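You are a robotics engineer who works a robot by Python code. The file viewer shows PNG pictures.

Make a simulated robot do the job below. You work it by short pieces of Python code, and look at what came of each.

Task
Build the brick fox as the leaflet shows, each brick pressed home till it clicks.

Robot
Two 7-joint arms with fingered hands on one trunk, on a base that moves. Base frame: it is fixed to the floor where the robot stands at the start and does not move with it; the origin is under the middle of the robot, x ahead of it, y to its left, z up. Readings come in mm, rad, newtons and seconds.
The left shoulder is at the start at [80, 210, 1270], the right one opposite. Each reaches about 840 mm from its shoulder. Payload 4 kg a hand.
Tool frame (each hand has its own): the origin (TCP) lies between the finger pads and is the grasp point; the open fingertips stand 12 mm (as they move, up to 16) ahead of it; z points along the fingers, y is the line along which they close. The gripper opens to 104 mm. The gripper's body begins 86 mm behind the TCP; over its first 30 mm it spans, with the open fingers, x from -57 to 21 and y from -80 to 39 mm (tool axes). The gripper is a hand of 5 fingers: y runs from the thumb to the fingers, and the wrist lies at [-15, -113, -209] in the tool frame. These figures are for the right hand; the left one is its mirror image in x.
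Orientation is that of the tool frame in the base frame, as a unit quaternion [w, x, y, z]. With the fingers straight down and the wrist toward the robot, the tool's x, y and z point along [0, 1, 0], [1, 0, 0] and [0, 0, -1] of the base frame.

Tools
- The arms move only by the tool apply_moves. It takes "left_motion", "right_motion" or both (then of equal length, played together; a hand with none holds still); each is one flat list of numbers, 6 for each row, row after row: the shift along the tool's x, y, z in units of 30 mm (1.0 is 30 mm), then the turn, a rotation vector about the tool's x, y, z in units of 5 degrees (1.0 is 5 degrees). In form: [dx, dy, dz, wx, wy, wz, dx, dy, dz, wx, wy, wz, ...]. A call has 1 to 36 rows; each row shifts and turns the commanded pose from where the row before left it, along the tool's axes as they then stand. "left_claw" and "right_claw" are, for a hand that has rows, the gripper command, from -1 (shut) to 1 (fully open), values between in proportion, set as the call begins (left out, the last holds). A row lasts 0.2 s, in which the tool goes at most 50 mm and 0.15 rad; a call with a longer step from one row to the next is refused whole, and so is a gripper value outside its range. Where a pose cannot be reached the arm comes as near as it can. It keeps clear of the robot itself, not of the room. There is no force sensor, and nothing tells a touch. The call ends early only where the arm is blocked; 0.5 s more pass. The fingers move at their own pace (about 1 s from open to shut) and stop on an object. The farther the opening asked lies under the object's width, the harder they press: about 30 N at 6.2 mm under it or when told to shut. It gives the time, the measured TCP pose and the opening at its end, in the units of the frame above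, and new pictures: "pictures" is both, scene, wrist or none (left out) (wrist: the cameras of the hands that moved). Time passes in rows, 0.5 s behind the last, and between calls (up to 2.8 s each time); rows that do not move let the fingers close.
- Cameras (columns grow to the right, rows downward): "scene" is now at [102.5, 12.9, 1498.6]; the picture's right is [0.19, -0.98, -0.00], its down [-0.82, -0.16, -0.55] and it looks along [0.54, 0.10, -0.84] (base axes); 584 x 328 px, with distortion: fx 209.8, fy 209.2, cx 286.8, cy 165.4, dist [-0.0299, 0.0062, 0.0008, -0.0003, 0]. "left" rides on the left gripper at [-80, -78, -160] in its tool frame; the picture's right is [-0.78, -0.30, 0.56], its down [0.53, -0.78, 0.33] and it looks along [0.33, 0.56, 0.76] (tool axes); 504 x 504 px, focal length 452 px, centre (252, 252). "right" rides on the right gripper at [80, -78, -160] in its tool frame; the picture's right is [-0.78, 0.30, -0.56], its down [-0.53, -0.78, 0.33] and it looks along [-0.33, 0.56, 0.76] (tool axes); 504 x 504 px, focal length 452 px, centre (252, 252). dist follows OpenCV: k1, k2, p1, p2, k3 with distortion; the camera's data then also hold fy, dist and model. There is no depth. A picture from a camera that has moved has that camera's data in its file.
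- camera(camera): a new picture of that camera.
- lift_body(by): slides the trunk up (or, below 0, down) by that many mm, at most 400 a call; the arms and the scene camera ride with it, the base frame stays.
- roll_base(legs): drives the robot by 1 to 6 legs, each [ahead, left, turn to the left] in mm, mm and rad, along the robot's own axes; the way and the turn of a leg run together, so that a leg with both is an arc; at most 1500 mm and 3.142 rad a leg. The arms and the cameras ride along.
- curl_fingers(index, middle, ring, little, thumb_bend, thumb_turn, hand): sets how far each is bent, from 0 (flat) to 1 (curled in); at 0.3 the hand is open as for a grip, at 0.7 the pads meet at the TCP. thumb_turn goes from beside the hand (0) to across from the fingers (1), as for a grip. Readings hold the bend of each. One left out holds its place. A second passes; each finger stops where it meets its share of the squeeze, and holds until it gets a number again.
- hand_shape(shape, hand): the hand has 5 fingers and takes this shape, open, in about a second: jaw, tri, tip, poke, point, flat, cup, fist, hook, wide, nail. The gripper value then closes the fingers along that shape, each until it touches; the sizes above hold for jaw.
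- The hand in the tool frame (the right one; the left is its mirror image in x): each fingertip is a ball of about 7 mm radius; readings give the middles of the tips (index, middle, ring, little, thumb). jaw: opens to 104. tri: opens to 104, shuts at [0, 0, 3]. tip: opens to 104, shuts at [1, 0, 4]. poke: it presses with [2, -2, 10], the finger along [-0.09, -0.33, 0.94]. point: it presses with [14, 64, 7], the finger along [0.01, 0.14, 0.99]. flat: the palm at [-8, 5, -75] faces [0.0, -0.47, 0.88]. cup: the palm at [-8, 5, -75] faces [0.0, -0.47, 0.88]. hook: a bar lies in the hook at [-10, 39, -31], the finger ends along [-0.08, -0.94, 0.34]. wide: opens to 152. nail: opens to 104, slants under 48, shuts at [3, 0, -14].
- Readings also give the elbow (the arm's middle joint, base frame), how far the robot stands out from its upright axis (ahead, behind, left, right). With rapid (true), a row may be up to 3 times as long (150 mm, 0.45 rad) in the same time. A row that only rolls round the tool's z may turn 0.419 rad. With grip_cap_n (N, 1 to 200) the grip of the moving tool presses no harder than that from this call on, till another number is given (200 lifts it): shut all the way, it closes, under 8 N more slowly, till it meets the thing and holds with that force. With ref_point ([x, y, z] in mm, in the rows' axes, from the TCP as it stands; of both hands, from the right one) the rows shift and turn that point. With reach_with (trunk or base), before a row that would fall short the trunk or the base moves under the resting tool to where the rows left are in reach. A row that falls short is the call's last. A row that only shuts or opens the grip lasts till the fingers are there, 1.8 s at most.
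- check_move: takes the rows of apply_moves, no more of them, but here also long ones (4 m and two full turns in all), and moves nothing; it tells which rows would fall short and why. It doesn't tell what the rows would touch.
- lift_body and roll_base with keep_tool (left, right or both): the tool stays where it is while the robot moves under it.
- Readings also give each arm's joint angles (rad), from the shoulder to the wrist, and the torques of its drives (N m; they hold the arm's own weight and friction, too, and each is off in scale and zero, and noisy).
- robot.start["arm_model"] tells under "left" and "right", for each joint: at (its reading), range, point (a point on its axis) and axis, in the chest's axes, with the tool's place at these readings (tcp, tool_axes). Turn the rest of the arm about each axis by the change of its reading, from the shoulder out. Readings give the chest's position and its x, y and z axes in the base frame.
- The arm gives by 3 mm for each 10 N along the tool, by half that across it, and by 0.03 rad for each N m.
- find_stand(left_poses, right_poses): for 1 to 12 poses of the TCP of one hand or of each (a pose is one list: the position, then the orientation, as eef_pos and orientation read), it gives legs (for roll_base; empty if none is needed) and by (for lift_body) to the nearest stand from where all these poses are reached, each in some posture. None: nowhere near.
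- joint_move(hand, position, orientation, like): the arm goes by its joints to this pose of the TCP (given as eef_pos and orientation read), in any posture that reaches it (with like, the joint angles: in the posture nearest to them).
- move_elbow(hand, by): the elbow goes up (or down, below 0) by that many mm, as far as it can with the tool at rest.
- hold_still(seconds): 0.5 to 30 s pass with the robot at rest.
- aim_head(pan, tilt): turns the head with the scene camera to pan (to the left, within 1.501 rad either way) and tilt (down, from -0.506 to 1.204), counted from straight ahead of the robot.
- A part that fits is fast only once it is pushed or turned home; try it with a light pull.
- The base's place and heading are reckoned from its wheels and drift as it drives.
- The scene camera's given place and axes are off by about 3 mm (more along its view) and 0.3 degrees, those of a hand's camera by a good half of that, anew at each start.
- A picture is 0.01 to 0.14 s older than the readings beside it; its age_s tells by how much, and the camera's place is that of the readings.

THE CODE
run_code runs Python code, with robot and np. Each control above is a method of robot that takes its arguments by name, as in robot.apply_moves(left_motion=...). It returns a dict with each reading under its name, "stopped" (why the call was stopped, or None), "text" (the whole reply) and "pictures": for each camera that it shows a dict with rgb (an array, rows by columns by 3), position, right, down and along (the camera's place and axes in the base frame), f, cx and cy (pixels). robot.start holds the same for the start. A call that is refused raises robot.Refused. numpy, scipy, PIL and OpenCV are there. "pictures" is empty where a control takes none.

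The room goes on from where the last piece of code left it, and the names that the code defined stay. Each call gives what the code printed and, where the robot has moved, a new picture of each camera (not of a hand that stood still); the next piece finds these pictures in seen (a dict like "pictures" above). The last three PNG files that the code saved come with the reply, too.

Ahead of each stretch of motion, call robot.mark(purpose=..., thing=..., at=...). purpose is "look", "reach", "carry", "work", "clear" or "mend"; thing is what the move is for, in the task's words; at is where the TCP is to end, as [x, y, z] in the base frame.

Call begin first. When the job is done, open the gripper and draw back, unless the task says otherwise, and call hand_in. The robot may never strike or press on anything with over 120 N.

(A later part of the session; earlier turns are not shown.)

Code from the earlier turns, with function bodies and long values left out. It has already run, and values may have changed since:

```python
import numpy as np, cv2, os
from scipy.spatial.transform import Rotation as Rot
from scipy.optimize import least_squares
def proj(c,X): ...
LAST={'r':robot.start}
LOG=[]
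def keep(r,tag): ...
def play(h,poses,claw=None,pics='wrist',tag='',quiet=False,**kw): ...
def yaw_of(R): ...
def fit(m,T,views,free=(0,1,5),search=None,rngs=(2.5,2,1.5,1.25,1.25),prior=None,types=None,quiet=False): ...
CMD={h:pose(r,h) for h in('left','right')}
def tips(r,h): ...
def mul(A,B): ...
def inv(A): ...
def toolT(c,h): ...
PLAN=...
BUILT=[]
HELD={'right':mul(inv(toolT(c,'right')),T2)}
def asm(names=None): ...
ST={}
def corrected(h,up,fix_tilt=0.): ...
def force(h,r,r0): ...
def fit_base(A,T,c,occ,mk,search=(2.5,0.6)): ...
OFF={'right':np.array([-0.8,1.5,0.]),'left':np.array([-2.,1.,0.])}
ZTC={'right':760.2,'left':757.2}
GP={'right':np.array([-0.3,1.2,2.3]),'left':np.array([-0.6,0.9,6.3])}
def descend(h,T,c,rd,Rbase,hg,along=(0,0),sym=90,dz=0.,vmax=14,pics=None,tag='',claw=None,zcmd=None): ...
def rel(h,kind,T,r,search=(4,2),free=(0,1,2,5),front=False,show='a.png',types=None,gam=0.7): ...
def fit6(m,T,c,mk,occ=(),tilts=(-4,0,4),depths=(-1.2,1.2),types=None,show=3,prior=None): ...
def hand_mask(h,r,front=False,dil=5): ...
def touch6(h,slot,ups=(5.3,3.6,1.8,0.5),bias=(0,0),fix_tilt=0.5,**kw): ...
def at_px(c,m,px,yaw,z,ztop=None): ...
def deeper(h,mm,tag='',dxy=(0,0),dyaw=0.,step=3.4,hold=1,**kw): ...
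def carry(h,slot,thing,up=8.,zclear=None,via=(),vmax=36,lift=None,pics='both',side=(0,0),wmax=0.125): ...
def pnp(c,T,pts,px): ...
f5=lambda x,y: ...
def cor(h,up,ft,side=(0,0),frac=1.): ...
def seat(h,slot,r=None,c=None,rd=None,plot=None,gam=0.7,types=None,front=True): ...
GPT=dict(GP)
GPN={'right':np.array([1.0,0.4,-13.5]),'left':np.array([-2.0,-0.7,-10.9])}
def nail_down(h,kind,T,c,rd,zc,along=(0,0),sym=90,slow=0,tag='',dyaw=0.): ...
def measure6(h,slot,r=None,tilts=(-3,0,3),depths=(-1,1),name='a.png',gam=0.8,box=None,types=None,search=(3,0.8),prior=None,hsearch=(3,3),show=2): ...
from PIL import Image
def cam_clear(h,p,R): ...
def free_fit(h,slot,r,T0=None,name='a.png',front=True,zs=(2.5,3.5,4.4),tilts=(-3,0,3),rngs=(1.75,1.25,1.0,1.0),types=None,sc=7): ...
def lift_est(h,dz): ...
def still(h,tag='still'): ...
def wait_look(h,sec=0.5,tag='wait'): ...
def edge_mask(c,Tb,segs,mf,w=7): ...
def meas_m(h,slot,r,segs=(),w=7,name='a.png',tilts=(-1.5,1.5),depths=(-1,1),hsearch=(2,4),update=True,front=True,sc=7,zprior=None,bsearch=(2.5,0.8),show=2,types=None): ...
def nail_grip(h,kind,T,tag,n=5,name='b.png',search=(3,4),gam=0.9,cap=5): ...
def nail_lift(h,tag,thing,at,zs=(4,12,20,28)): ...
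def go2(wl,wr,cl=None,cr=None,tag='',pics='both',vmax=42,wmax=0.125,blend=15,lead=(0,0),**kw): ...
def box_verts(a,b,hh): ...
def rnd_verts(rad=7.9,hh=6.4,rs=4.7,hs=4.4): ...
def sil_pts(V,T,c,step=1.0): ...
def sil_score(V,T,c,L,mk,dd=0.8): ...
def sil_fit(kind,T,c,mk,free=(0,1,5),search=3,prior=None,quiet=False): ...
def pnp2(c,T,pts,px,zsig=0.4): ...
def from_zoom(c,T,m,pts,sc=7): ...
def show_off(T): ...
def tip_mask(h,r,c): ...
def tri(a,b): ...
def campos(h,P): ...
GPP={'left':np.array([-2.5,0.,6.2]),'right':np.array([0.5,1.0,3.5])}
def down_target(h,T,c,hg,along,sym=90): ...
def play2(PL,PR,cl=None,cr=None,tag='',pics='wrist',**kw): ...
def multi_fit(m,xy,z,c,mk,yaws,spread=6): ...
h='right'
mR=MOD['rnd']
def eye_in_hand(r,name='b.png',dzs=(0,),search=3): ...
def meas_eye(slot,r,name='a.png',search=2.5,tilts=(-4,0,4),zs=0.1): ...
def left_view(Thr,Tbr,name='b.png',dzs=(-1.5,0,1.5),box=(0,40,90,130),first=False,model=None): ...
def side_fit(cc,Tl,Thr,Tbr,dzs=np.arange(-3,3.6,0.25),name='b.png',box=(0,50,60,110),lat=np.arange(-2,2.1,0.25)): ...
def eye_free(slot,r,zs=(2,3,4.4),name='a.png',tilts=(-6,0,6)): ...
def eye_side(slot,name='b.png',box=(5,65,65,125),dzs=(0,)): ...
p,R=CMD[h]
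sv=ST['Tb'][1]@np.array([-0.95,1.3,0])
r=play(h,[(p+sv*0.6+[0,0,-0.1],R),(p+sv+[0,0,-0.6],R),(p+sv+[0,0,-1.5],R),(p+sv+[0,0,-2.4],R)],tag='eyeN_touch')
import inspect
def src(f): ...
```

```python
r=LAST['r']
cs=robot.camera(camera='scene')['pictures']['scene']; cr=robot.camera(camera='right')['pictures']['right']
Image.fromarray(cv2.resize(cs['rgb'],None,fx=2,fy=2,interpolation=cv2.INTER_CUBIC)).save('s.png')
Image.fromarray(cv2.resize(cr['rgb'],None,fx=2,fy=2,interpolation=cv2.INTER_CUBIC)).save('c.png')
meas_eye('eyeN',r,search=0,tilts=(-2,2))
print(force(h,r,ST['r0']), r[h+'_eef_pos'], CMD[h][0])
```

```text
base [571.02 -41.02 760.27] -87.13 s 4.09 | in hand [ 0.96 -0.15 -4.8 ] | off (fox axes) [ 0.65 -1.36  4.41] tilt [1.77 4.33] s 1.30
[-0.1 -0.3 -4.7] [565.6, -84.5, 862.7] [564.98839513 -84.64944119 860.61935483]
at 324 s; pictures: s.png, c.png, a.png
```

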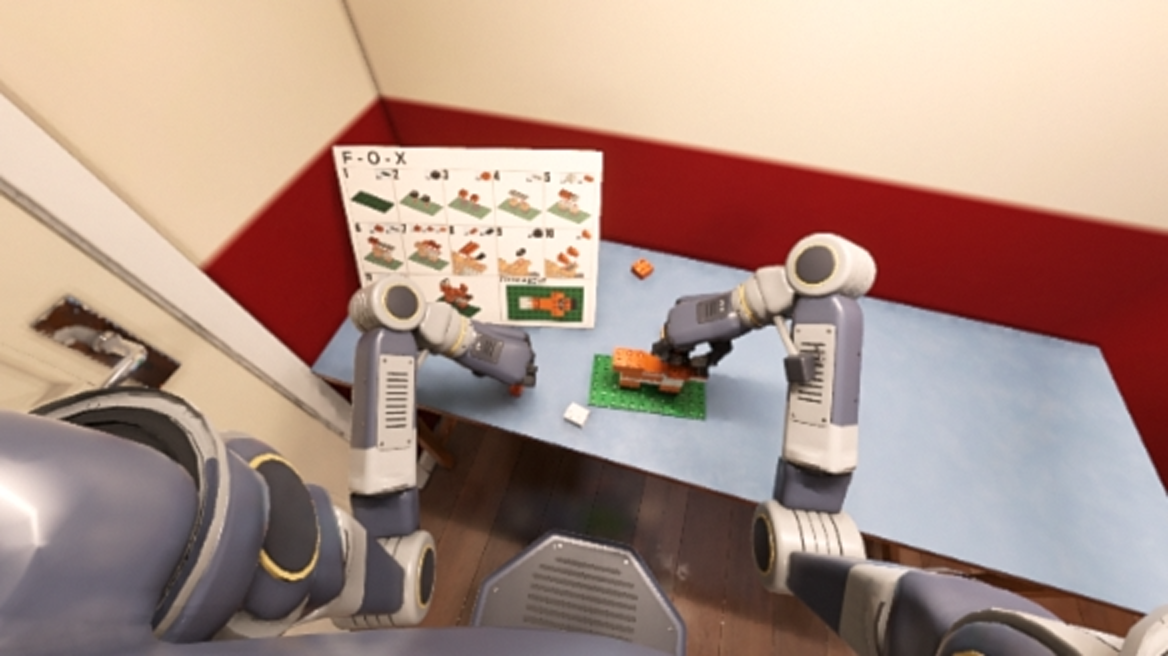

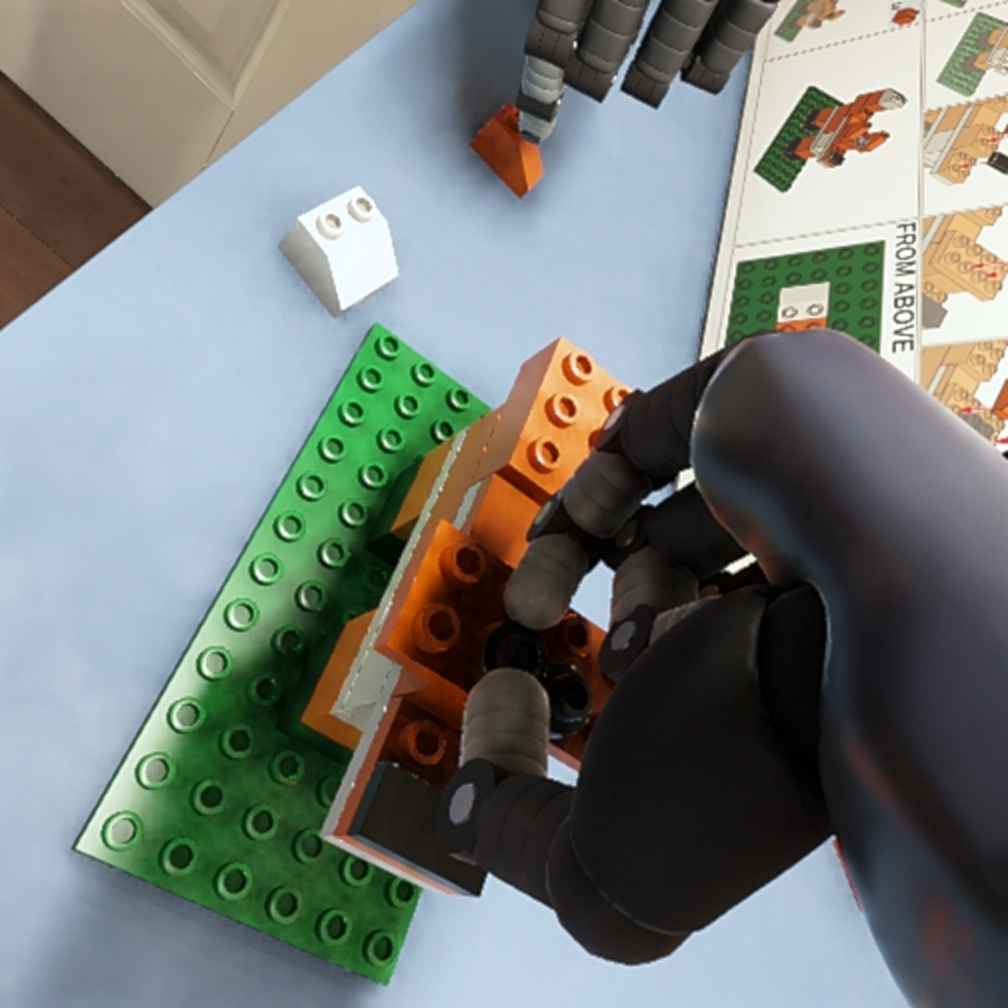

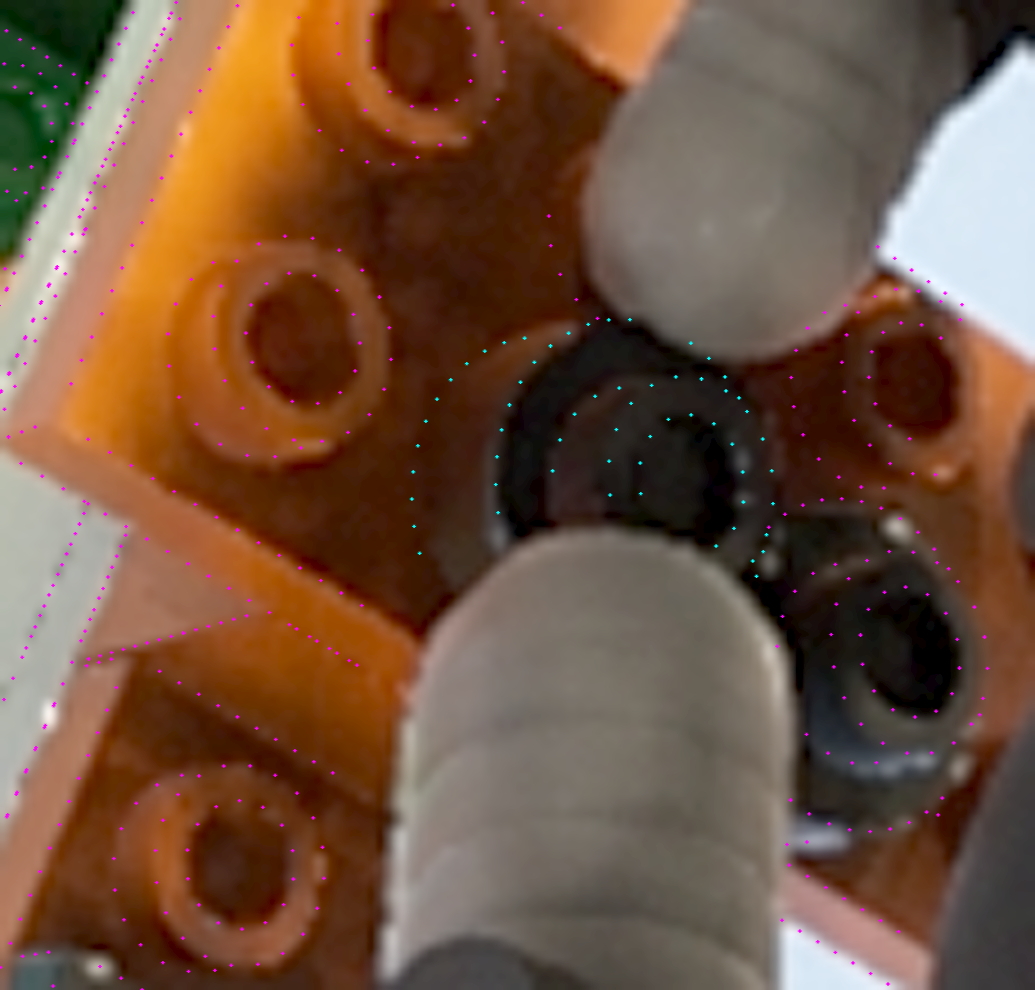

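```python
h='right'
p,R=CMD[h]; sv=ST['Tb'][1]@np.array([-0.6,1.25,0]); sv[2]=0
robot.mark(purpose='carry',thing='black round eye piece',at=(p+sv).tolist())
poses=[(p+[0,0,3.4],R),(p+[0,0,3.4]+sv,R),(p+[0,0,3.4]+sv,R),(p+[0,0,1.5]+sv,R),(p+[0,0,0]+sv,R)]
r=play(h,poses,tag='eyeN_t3'); print(force(h,r,ST['r0']))
meas_eye('eyeN',r,search=0,tilts=(-2,2))
left_view(ST['Th'],ST['Tb'],dzs=(0,),box=(5,45,65,105))
```

```text
right t 324.7 pos [566.3 -82.6 862.6] meas-cmd [0.1 1.4 2. ] rot deg [ 0.24 -0.17 -0.03] gap 10.6 stopped None
[ 0.5 -1.8 -4. ]
base [570.7  -40.39 761.25] -86.92 s 4.21 | in hand [ 0.68 -0.02 -4.8 ] | off (fox axes) [-0.18  0.3   5.2 ] tilt [ 5.11 -2.34] s 1.47
fit [566.12 -43.35 758.82] yaw -87.28 tilt [0.26 0.46] n 3960 med 0.20
at 325 s; pictures: scene, a.png, b.png
```

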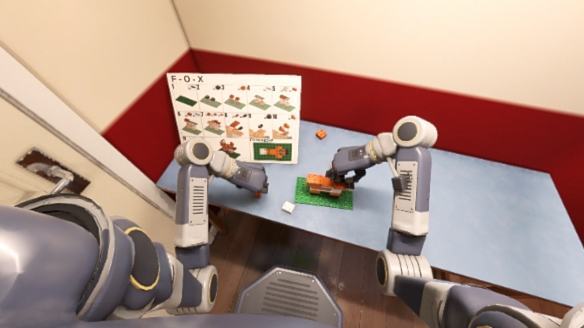

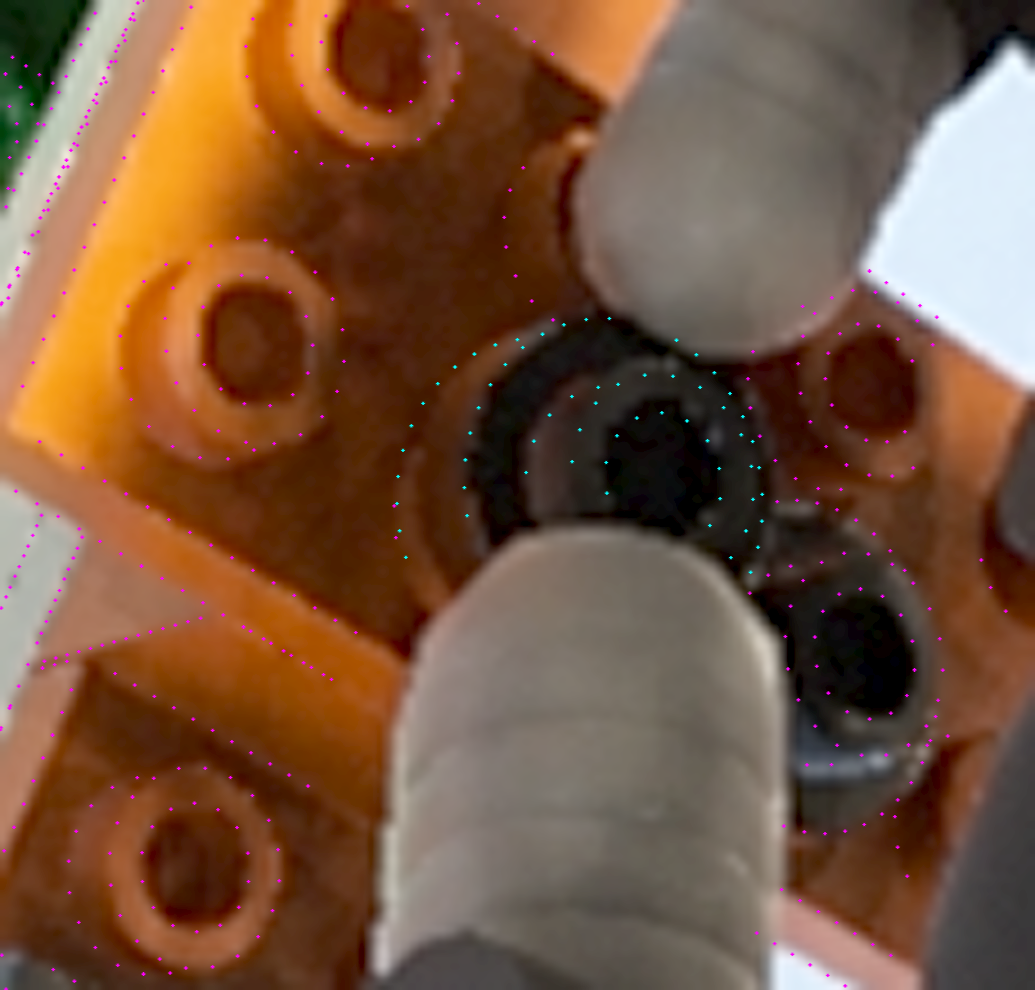

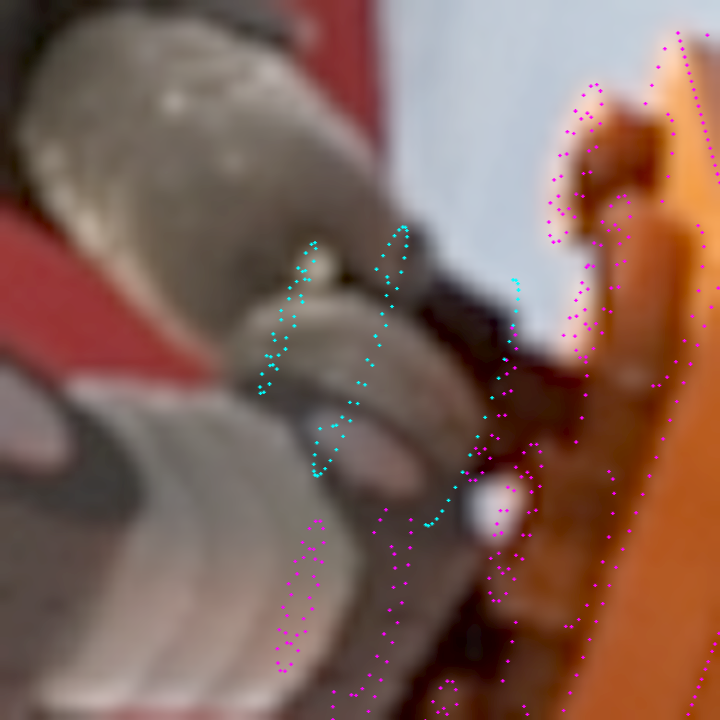

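```python
cc=robot.camera(camera='right'); r2=dict(r); r2.update({k:v for k,v in cc.items() if k!='text'}); print(cc.keys())
keep(r2,'eyeN_t3b')
print(force(h,r2,ST['r0']), r2[h+'_eef_pos'])
meas_eye('eyeN',r2,search=0,tilts=(-2,2))
```

```text
dict_keys(['stopped', 'text', 'taken', 'pictures'])
[ 0.5 -1.8 -4. ] [566.3, -82.6, 862.6]
base [570.7  -40.39 761.25] -86.91 s 4.16 | in hand [ 0.14  0.72 -4.85] | off (fox axes) [-0.93  0.84  5.24] tilt [ 8.88 -5.58] s 1.47
at 325 s; pictures: a.png
```

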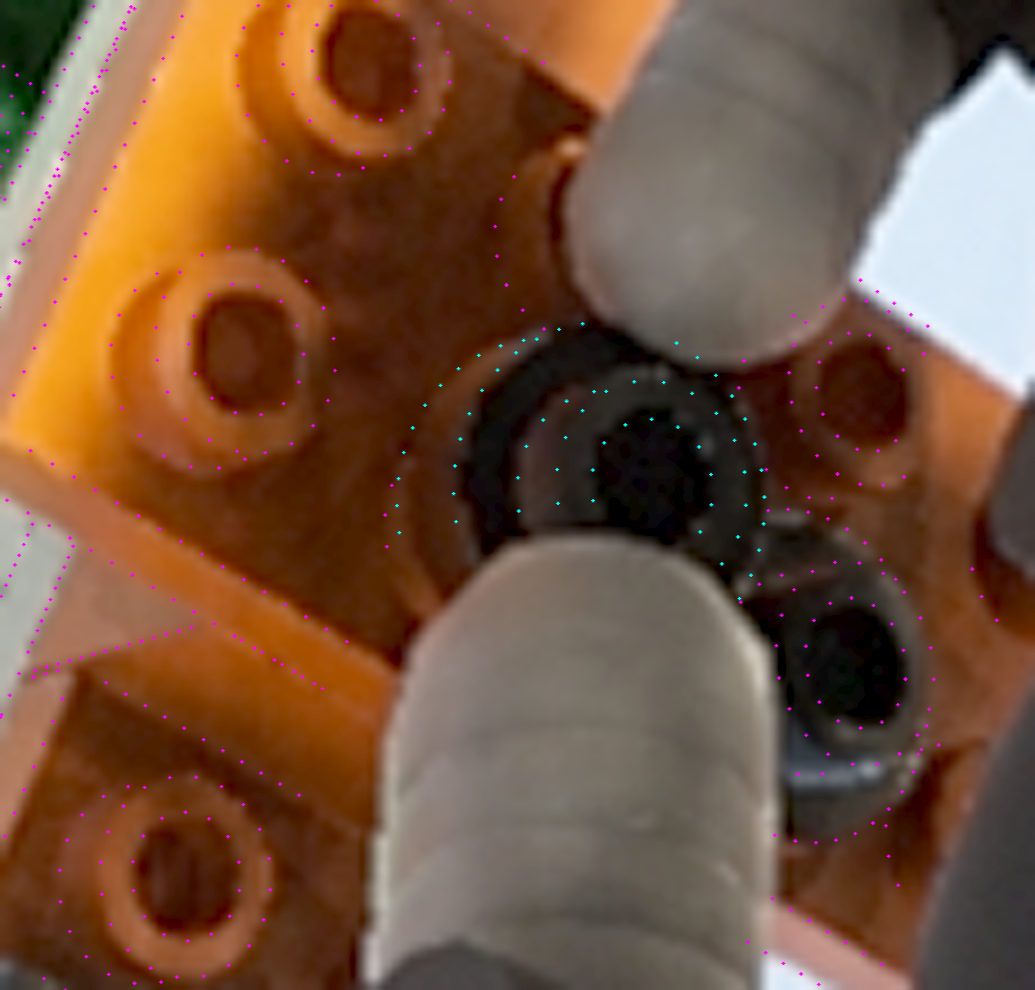

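```python
G=ST['G']; Tt=ST['Tt']
for i in range(5): print('tip',i,np.round(G[1].T@(Tt[0]+Tt[1]@np.array(r[h+'_fingertips'][i])-G[0]),1))
print('TCP',np.round(G[1].T@(Tt[0]-G[0]),2), Tt[0], r[h+'_fingertips'], r[h+'_bend'])
print([ (i,l['tag'],l['r']['time'] if 'time' in l['r'] else None) for i,l in list(enumerate(LOG))[-28:]])
print(r.keys())
```

```text
tip 0 [-13.1  -3.2  14.2]
tip 1 [ 1.8  8.3 58.9]
tip 2 [ 3.9 24.7 65.3]
tip 3 [ 4.6 36.2 70.4]
tip 4 [14.1 -1.6 15.6]
TCP [-0.07  1.13  0.43] [566.96691247 -80.68011623 864.09556803] [[3.9, 12.6, -14.3], [-9.0, -3.5, -58.1], [-25.6, -5.7, -64.0], [-37.3, -6.5, -68.7], [2.2, -14.6, -14.8]] [0.74, 1.0, 1.0, 1.0, 0.5, 1.0]
[(196, 'brow_press', None), (197, 'brow_open', None), (198, 'e2_hover', None), (199, 'e2_hover', None), (200, 'e2_down', None), (201, 'e2_grip', None), (202, 'e2_lift', None), (203, 'wait', None), (204, 'eyeF_hover', None), (205, 'eyeF_hover', None), (206, 'eyeF_touch', None), (207, 'eyeF_touch2', None), (208, 'eyeF_touch3', None), (209, 'eyeF_open', None), (210, 'eyeF_push1', None), (211, 'eyeF_press', None), (212, 'eyeF_up', None), (213, 'e1_hover', None), (214, 'e1_hover', None), (215, 'e1_down', None), (216, 'e1_grip', None), (217, 'e1_lift', None), (218, 'eyeN_hover', None), (219, 'eyeN_hover', None), (220, 'eyeN_near', None), (221, 'eyeN_touch', None), (222, 'eyeN_t3', None), (223, 'eyeN_t3b', None)]
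dict_keys(['stopped', 'text', 't', 'left_eef_pos', 'left_orientation', 'left_finger_gap', 'left_shape', 'left_bend', 'left_fingertips', 'left_joint angles', 'left_joint torques', 'left_elbow', 'right_eef_pos', 'right_orientation', 'right_finger_gap', 'right_shape', 'right_bend', 'right_fingertips', 'right_joint angles', 'right_joint torques', 'right_elbow', "right joints allow a turn about the tool's z of", 'trunk travel left (down, up)', 'robot x, y, heading', 'stands out', 'chest position', 'chest axes', 'head pan, tilt', 'pictures'])
at 325 s; pictures: none, as the robot has not moved
```

```python
def relfit(i,slot,built):
    rr=LOG[i]['r']; c=rr['pictures']['right']; mk=hand_mask('right',rr); A=asm(built); T0=ST['TBright']
    G=mul(T0,PLAN[slot][1]); oc=[(mR,(G[0]+[0,0,4],G[1]))]
    Tb4,s=fit_base(A,T0,c,oc,mk,(3.5,1.0)); Tb=fit(A,Tb4,[(c,oc,mk)],free=range(6),prior=(9,9,9,.25,.25,3),quiet=True,rngs=(1.5,1.25)); G=mul(Tb,PLAN[slot][1]); Tt=toolT(c,'right')
    print(i,LOG[i]['tag'],'TCP',np.round(G[1].T@(Tt[0]-G[0]),2),'s %.2f'%s,'eef',rr['right_eef_pos'],'tips',rr['right_fingertips'][0],rr['right_fingertips'][4],'gap',rr['right_finger_gap'],'cmd',np.round(LOG[i].get('cmd',{'right':[np.zeros(3)]})['right'][0],1) if 'cmd' in LOG[i] else '')
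    return c,G,Tb
ims=[]
for i in (206,207,208,209,220,221,223):
    slot='eyeF' if i<213 else 'eyeN'
    c,G,Tb=relfit(i,slot,[n for n in BUILT if n!=slot])
    uv=proj(c,G[0]+[0,0,4]); x,y=int(uv[0]),int(uv[1])
    a=cv2.resize(c['rgb'][y-40:y+40,x-40:x+40],None,fx=5,fy=5,interpolation=cv2.INTER_CUBIC); a=(255*(a/255.)**0.55).astype(np.uint8); ims.append(a)
ims.append(ims[-1]*0)
Image.fromarray(np.vstack([np.hstack(ims[:4]),np.hstack(ims[4:])])).save('a.png'); print(LOG[-1].keys())
```

```text
Traceback (most recent call last):
  File "code205", line 10, in <module>
    c,G,Tb=relfit(i,slot,[n for n in BUILT if n!=slot])
           ~~~~~~^^^^^^^^^^^^^^^^^^^^^^^^^^^^^^^^^^^^^^
  File "code205", line 2, in relfit
    rr=LOG[i]['r']; c=rr['pictures']['right']; mk=hand_mask('right',rr); A=asm(built); T0=ST['TBright']
                      ~~^^^^^^^^^^^^
KeyError: 'pictures'
at 325 s; pictures: none, as the robot has not moved
```

```python
def relfit(i,slot,built):
    rr=LOG[i]['r']; c=LOG[i]['c']; mk=hand_mask('right',rr); A=asm(built); T0=ST['TBright']
    G=mul(T0,PLAN[slot][1]); oc=[(mR,(G[0]+[0,0,4],G[1]))]
    Tb4,s=fit_base(A,T0,c,oc,mk,(3.5,1.0)); Tb=fit(A,Tb4,[(c,oc,mk)],free=range(6),prior=(9,9,9,.25,.25,3),quiet=True,rngs=(1.5,1.25)); G=mul(Tb,PLAN[slot][1]); Tt=toolT(c,'right')
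    print(i,LOG[i]['tag'],LOG[i]['cam'],'TCP',np.round(G[1].T@(Tt[0]-G[0]),2),'s %.2f'%s,'eef',rr['right_eef_pos'],'tips',rr['right_fingertips'][0],rr['right_fingertips'][4],'gap',rr['right_finger_gap'])
    return c,G,Tb
ims=[]
for i in (206,207,208,209,220,221,223):
    slot='eyeF' if i<213 else 'eyeN'
    c,G,Tb=relfit(i,slot,[n for n in BUILT if n!=slot])
    uv=proj(c,G[0]+[0,0,4]); x,y=int(uv[0]),int(uv[1])
    a=cv2.resize(c['rgb'][y-40:y+40,x-40:x+40],None,fx=5,fy=5,interpolation=cv2.INTER_CUBIC); a=(255*(a/255.)**0.55).astype(np.uint8); ims.append(a)
ims.append(ims[-1]*0)
Image.fromarray(np.vstack([np.hstack(ims[:4]),np.hstack(ims[4:])])).save('a.png')
```

```text
206 eyeF_touch right TCP [-1.05  5.92  0.22] s 4.25 eef [586.3, -80.9, 861.8] tips [3.9, 10.0, -13.2] [1.3, -13.6, -16.1] gap 8.1
207 eyeF_touch2 right TCP [ 0.1   5.26 -0.03] s 4.18 eef [584.4, -82.9, 863.1] tips [3.9, 10.0, -13.2] [1.3, -13.6, -16.1] gap 8.0
208 eyeF_touch3 right TCP [ 0.18  8.01 -0.99] s 4.40 eef [588.0, -83.8, 861.6] tips [3.9, 10.0, -13.2] [2.9, -14.0, -14.9] gap 7.5
209 eyeF_open right TCP [-0.7   5.3  15.64] s 4.42 eef [583.7, -82.4, 879.0] tips [2.1, 20.9, -14.0] [2.4, -20.2, -14.9] gap 24.4
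220 eyeN_near right TCP [ 1.14 -0.13 -0.65] s 4.25 eef [565.4, -86.3, 862.8] tips [4.0, 11.2, -14.6] [2.2, -14.6, -14.8] gap 10.4
221 eyeN_touch right TCP [ 0.65 -0.25 -0.36] s 4.09 eef [565.6, -84.5, 862.7] tips [3.9, 12.6, -14.3] [2.2, -14.6, -14.8] gap 10.5
223 eyeN_t3b right TCP [-0.07  1.13  0.43] s 4.17 eef [566.3, -82.6, 862.6] tips [3.9, 12.6, -14.3] [2.2, -14.6, -14.8] gap 10.6
at 325 s; pictures: a.png
```

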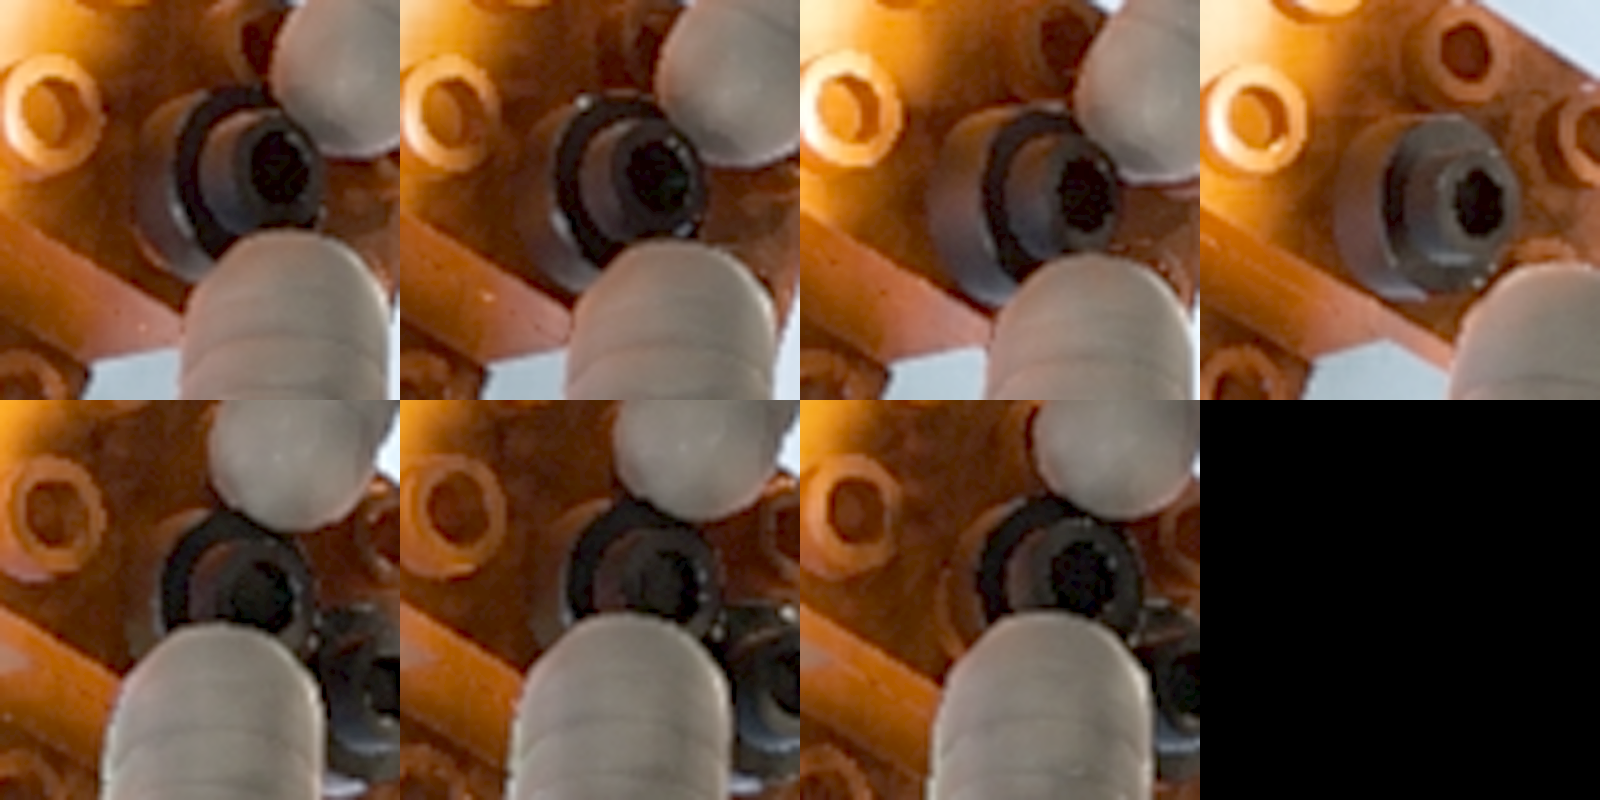

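```python
def avg_pic(cam,n=6):
    cs=[robot.camera(camera=cam)['pictures'][cam] for _ in range(n)]
    c=dict(cs[0]); c['rgb']=np.mean([x['rgb'].astype(float) for x in cs],0); return c
ca=avg_pic('right',8)
print(np.std([robot.camera(camera='right')['pictures']['right']['rgb'][320:330,250:260].astype(float) for _ in range(3)],0).mean())
G=ST['G']; Tb=ST['Tb']
def circ(c,T,r_,z,n=72):
    a=np.linspace(0,2*np.pi,n); return proj(c,np.c_[r_*np.cos(a),r_*np.sin(a),np.full(n,z)]@T[1].T+T[0])
def show_eye(c,Ts,ctr,name,hw=36,sc=13,gam=0.45,dots=True):
    x,y=[int(v) for v in proj(c,ctr)]; a=cv2.resize(np.asarray(c['rgb'],np.float32)[y-hw:y+hw,x-hw:x+hw],None,fx=sc,fy=sc,interpolation=cv2.INTER_CUBIC)
    a=np.clip(255*(np.clip(a,0,255)/150.)**gam,0,255).astype(np.uint8); a=np.ascontiguousarray(a)
    for k,T in enumerate(Ts):
        for r_,z in ((7.8,0),(7.8,6.4),(4.8,6.4),(4.8,10.8),(3.0,10.8)):
            for u in (circ(c,T,r_,z,40)-[x-hw,y-hw]+.5)*sc-.5: cv2.circle(a,(int(u[0]*8),int(u[1]*8)),10,[(0,255,255),(255,0,255),(255,255,0)][k],-1,cv2.LINE_AA,3)
    Image.fromarray(a).save(name)
show_eye(ca,[(G[0]+[0,0,4.4],G[1]),mul(Tb,PLAN['eyeF'][1])],G[0]+[0,0,10],'a.png')
show_eye(ca,[],G[0]+[0,0,10],'b.png')
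print(mR.h, np.unique(np.round(np.c_[np.hypot(mR.pts[:,0],mR.pts[:,1]),mR.pts[:,2]],2),axis=0))
```

```text
0.8000797906213208
6.4 [[ 3.  10.5]
 [ 4.7  6.4]
 [ 4.7 10.5]
 [ 7.8  0. ]
 [ 7.8  6.4]]
at 325 s; pictures: a.png, b.png
```

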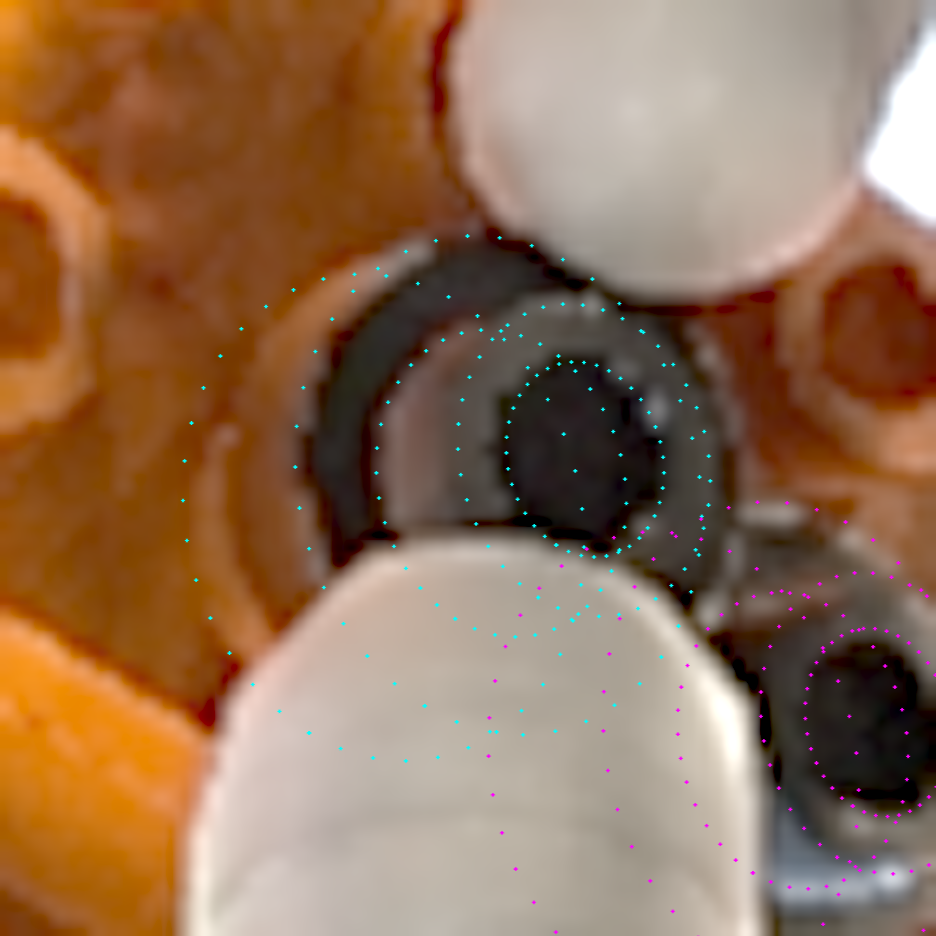

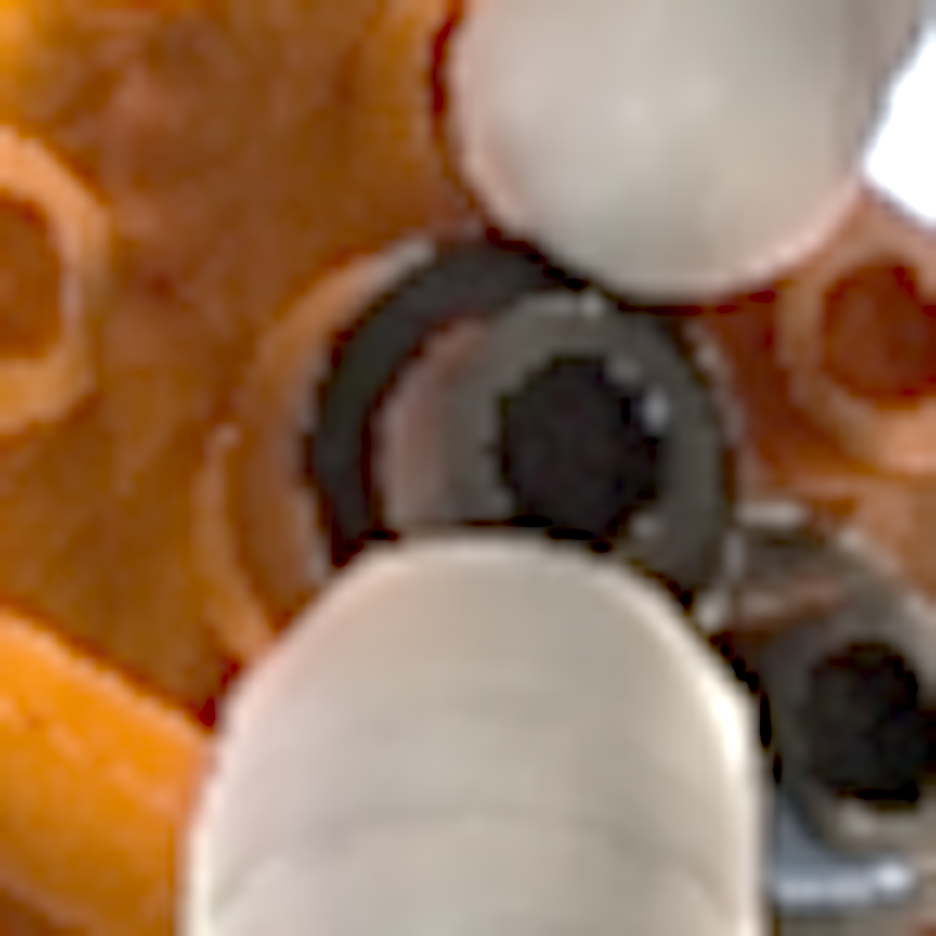

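```python
x0,y0=[int(v) for v in proj(ca,G[0]+[0,0,10])]
def px(pts): return (np.array(pts,float)+.5)/13-.5+[x0-36,y0-36]
obs={(3.1,10.5):px([(497,445),(505,400),(530,368),(570,352),(610,362),(660,460),(650,505),(505,490),(525,520)]),
     (4.7,10.5):px([(447,440),(452,390),(478,340),(520,305),(570,292)]),
     (4.7,6.4):px([(383,470),(385,420),(402,370),(435,332)]),
     (7.8,6.4):px([(308,450),(315,390),(345,325),(390,278),(440,247),(490,238),(318,520),(735,480),(728,420),(705,355),(728,560)]),
     (7.8,0):px([(200,520),(203,470),(212,590),(232,640),(262,350),(300,300)])}
def res(d,use):
    T=(G[0]+G[1]@d[:3],G[1]@Rot.from_rotvec(np.radians([d[3],d[4],0])).as_matrix()); e=[]
    for (r_,z),P in obs.items():
        if (r_,z) not in use: continue
        C=circ(ca,T,r_,z,720); ctr=C.mean(0)
        for q in P:
            k=np.argmin(np.linalg.norm(C-q,axis=1)); t=C[(k+1)%719]-C[k-1 if k else 718]; n=np.array([t[1],-t[0]])/np.linalg.norm(t); e.append((q-C[k])@n)
    return np.r_[e,(d[2]-5.0)/0.6]
for use in (list(obs),list(obs)[:4]):
    o=least_squares(res,[0,0,5,5,0],args=(use,),loss='soft_l1',diff_step=None,x_scale=[1,1,1,5,5]); print(np.round(o.x,2),np.round(np.sqrt(np.mean(o.fun**2)),2))
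    d=o.x; Tn=(G[0]+G[1]@d[:3],G[1]@Rot.from_rotvec(np.radians([d[3],d[4],0])).as_matrix())
    if len(use)==5: TnA=Tn
show_eye(ca,[TnA],G[0]+[0,0,10],'a.png')
```

```text
[-0.27  0.89  5.01  6.73  0.97] 0.6
[-0.56  1.14  4.86  7.48  1.9 ] 0.59
at 325 s; pictures: a.png
```

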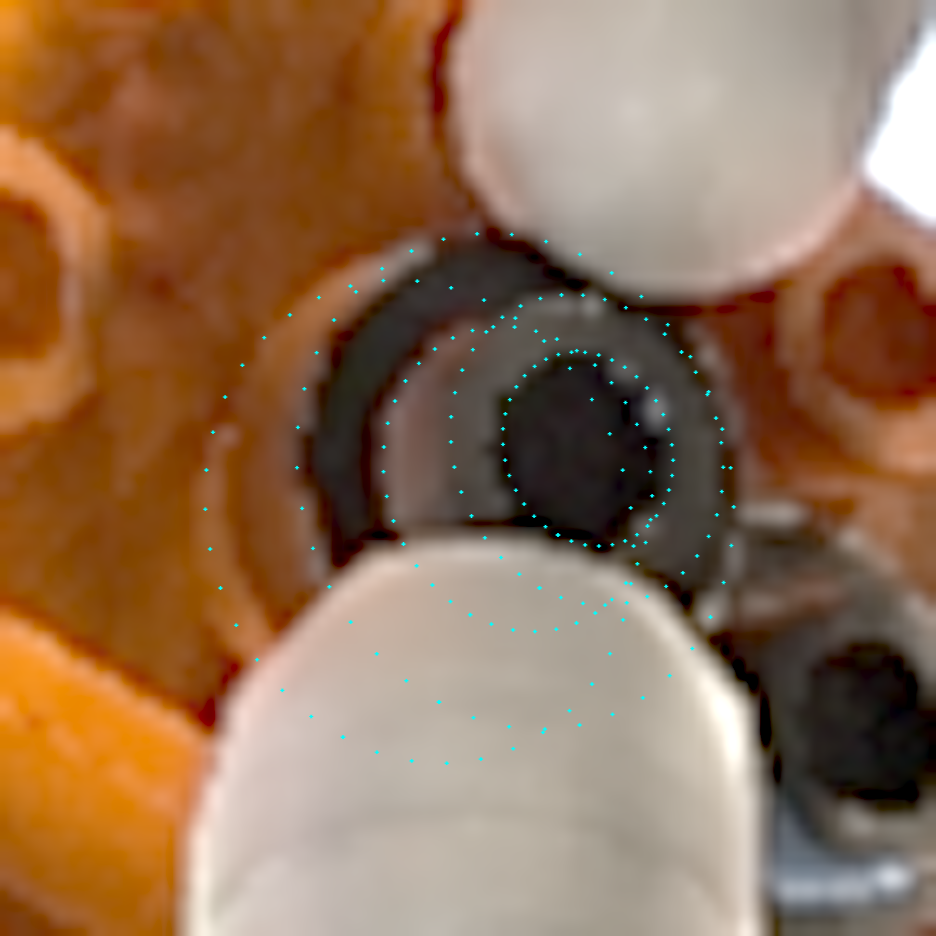

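```python
p,R=CMD[h]; Tt=ST['Tt']; G=ST['G']
Th=(G[0]+G[1]@[-0.4,1.0,5.0],G[1]@Rot.from_rotvec(np.radians([7,1.3,0])).as_matrix()); HELD[h]=mul(inv(Tt),Th)
dR=Rot.from_rotvec(G[1]@np.radians([-6,0,0])).as_matrix()
newt=G[0]+G[1]@[0,0.0,5.0]+dR@(Tt[0]-Th[0]); sv=newt-Tt[0]; print(sv)
R2=dR@R; Rm=Rot.from_rotvec(G[1]@np.radians([-3,0,0])).as_matrix()@R
robot.mark(purpose='carry',thing='black round eye piece',at=(p+sv).tolist())
poses=[(p+[0,0,3.4],R),(p+[0,0,3.4]+sv/2,Rm),(p+[0,0,3.4]+sv,R2),(p+[0,0,3.4]+sv,R2),(p+[0,0,1.7]+sv,R2),(p+[0,0,0.3]+sv,R2)]
r=play(h,poses,tag='eyeN_t4'); print(force(h,r,ST['r0']))
meas_eye('eyeN',r,search=0,tilts=(-2,2))
G=ST['G']; Tt=ST['Tt']; print('TCP',np.round(G[1].T@(Tt[0]-G[0]),2)); tips(r,h)
ca=avg_pic('right',6); show_eye(ca,[(G[0]+[0,0,4.0],G[1])],G[0]+[0,0,10],'b.png')
```

```text
[-1.45484777 -0.47902052  0.02486424]
right t 326.1 pos [564.4 -85.3 861.8] meas-cmd [-0.4 -0.8  0.9] rot deg [ 0.17  0.02 -0.14] gap 10.5 stopped None
[ 0.1 -0.6 -1.1]
base [571.16 -42.1  760.3 ] -86.91 s 4.02 | in hand [-0.78 -0.29 -4.64] | off (fox axes) [1.35 0.12 3.83] tilt [ 0.87 -5.9 ] s 1.60
TCP [ 1.2  -1.01 -0.74]
tips [[3.9, 12.6, -14.3], [-9.0, -3.5, -58.1], [-25.6, -5.7, -64.0], [-37.3, -6.5, -68.7], [2.2, -14.6, -14.8]] bend [0.74, 1.0, 1.0, 1.0, 0.5, 1.0]
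at 326 s; pictures: scene, right, a.png, b.png
```

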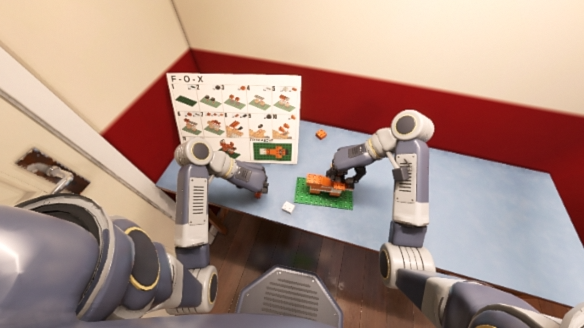

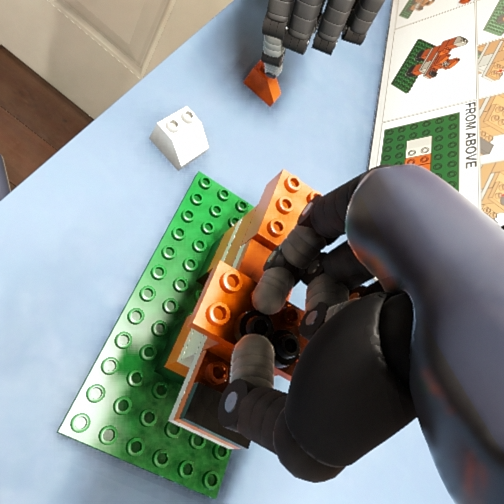

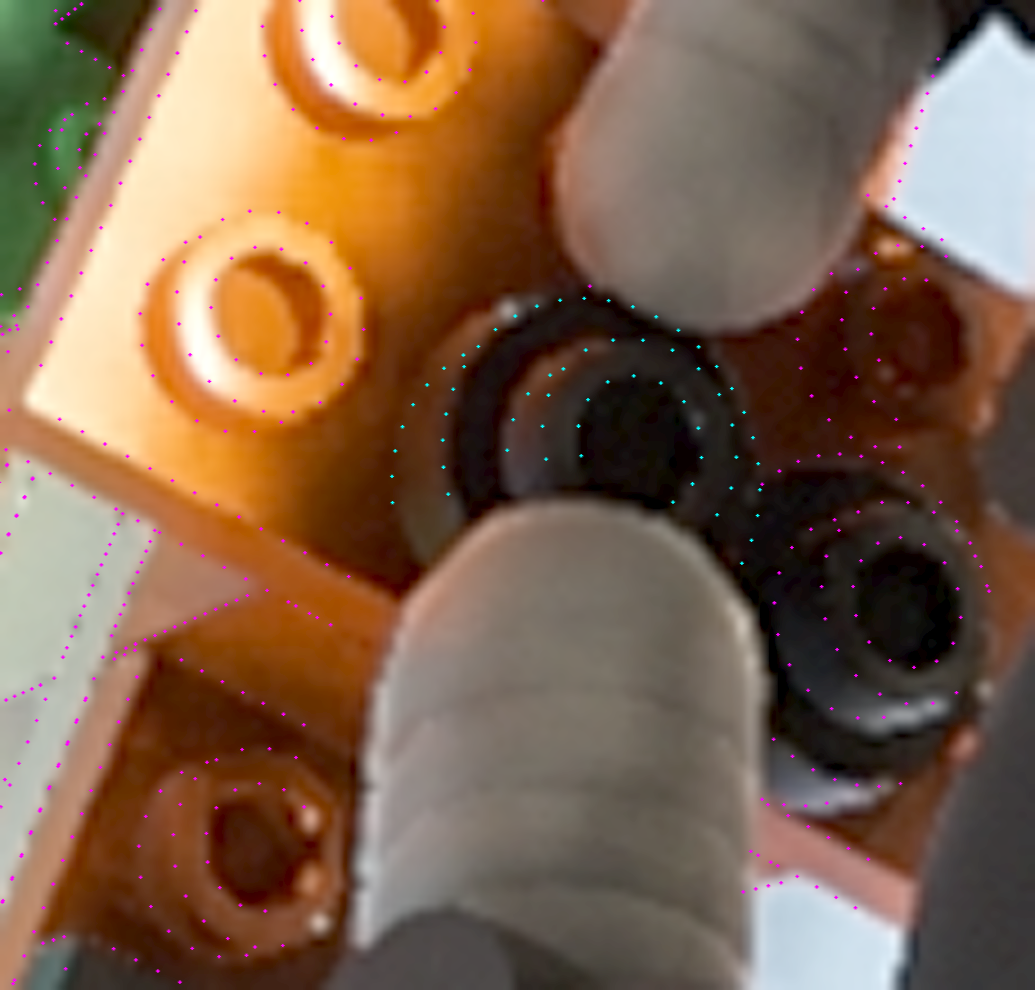

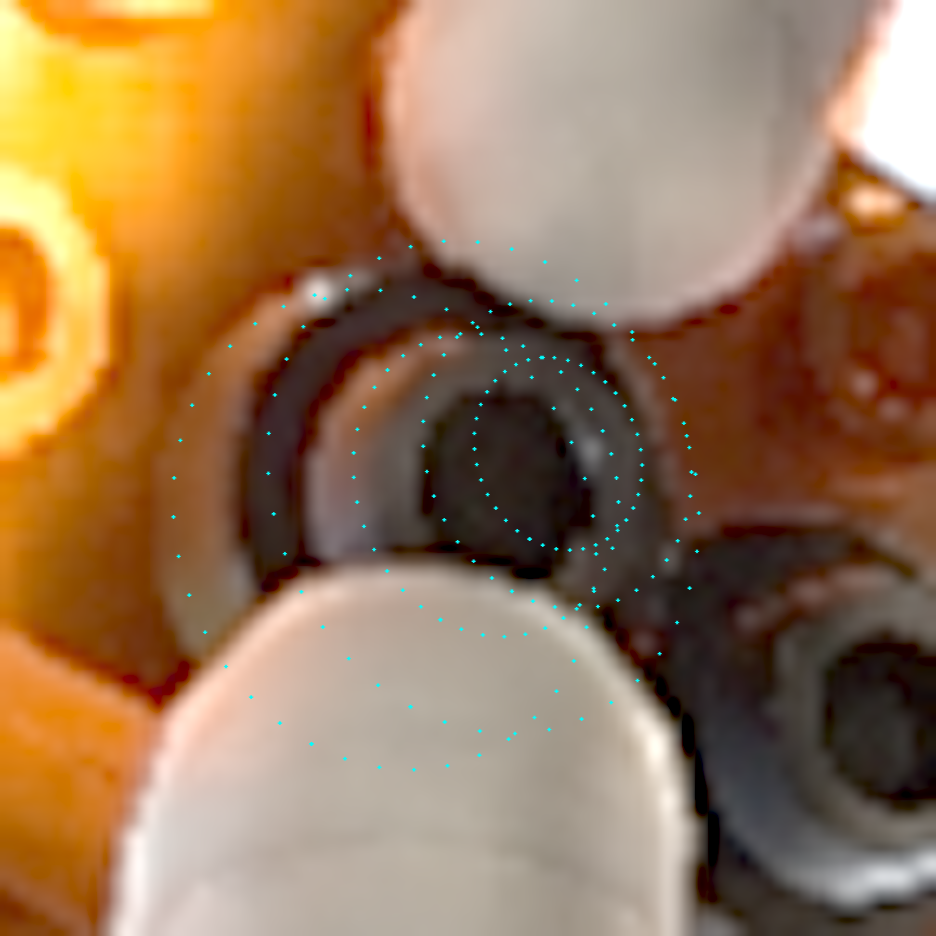

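```python
x0,y0=[int(v) for v in proj(ca,G[0]+[0,0,10])]
obs={(3.1,10.5):px([(423,480),(432,440),(455,405),(495,392),(540,405),(592,500),(585,545),(440,530)]),
     (4.7,6.4):px([(305,490),(310,430),(335,375),(380,340),(430,323)]),
     (7.8,6.4):px([(238,490),(243,420),(270,360),(320,310),(370,282),(420,270),(672,520),(660,440),(630,370)]),
     (7.8,0):px([(155,500),(160,440),(190,375),(235,320),(160,570),(185,635)])}
def res(d,use,z0=3.9):
    T=(G[0]+G[1]@d[:3],G[1]@Rot.from_rotvec(np.radians([d[3],d[4],0])).as_matrix()); e=[]
    for (r_,z),P in obs.items():
        if (r_,z) not in use: continue
        C=circ(ca,T,r_,z,720)
        for q in P:
            k=np.argmin(np.linalg.norm(C-q,axis=1)); t=C[(k+1)%719]-C[k-1 if k else 718]; n=np.array([t[1],-t[0]])/np.linalg.norm(t); e.append((q-C[k])@n)
    return np.r_[e,(d[2]-z0)/0.4]
for use in (list(obs)[:3],list(obs)):
    o=least_squares(res,[0,0,4,5,0],args=(use,),loss='soft_l1',x_scale=[1,1,1,5,5]); print(np.round(o.x,2),np.round(np.sqrt(np.mean(o.fun**2)),2))
    d=o.x; Tn=(G[0]+G[1]@d[:3],G[1]@Rot.from_rotvec(np.radians([d[3],d[4],0])).as_matrix())
show_eye(ca,[Tn],G[0]+[0,0,10],'a.png')
left_view(Tn,ST['Tb'],dzs=(0,),box=(5,45,65,105))
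```

```text
[ 0.01 -1.15  3.86 -1.75  8.84] 0.99
[ 0.02 -0.59  3.78  1.2   8.32] 0.96
fit [566.43 -43.64 758.61] yaw -87.23 tilt [0.29 0.42] n 3957 med 0.20
at 326 s; pictures: a.png, b.png
```

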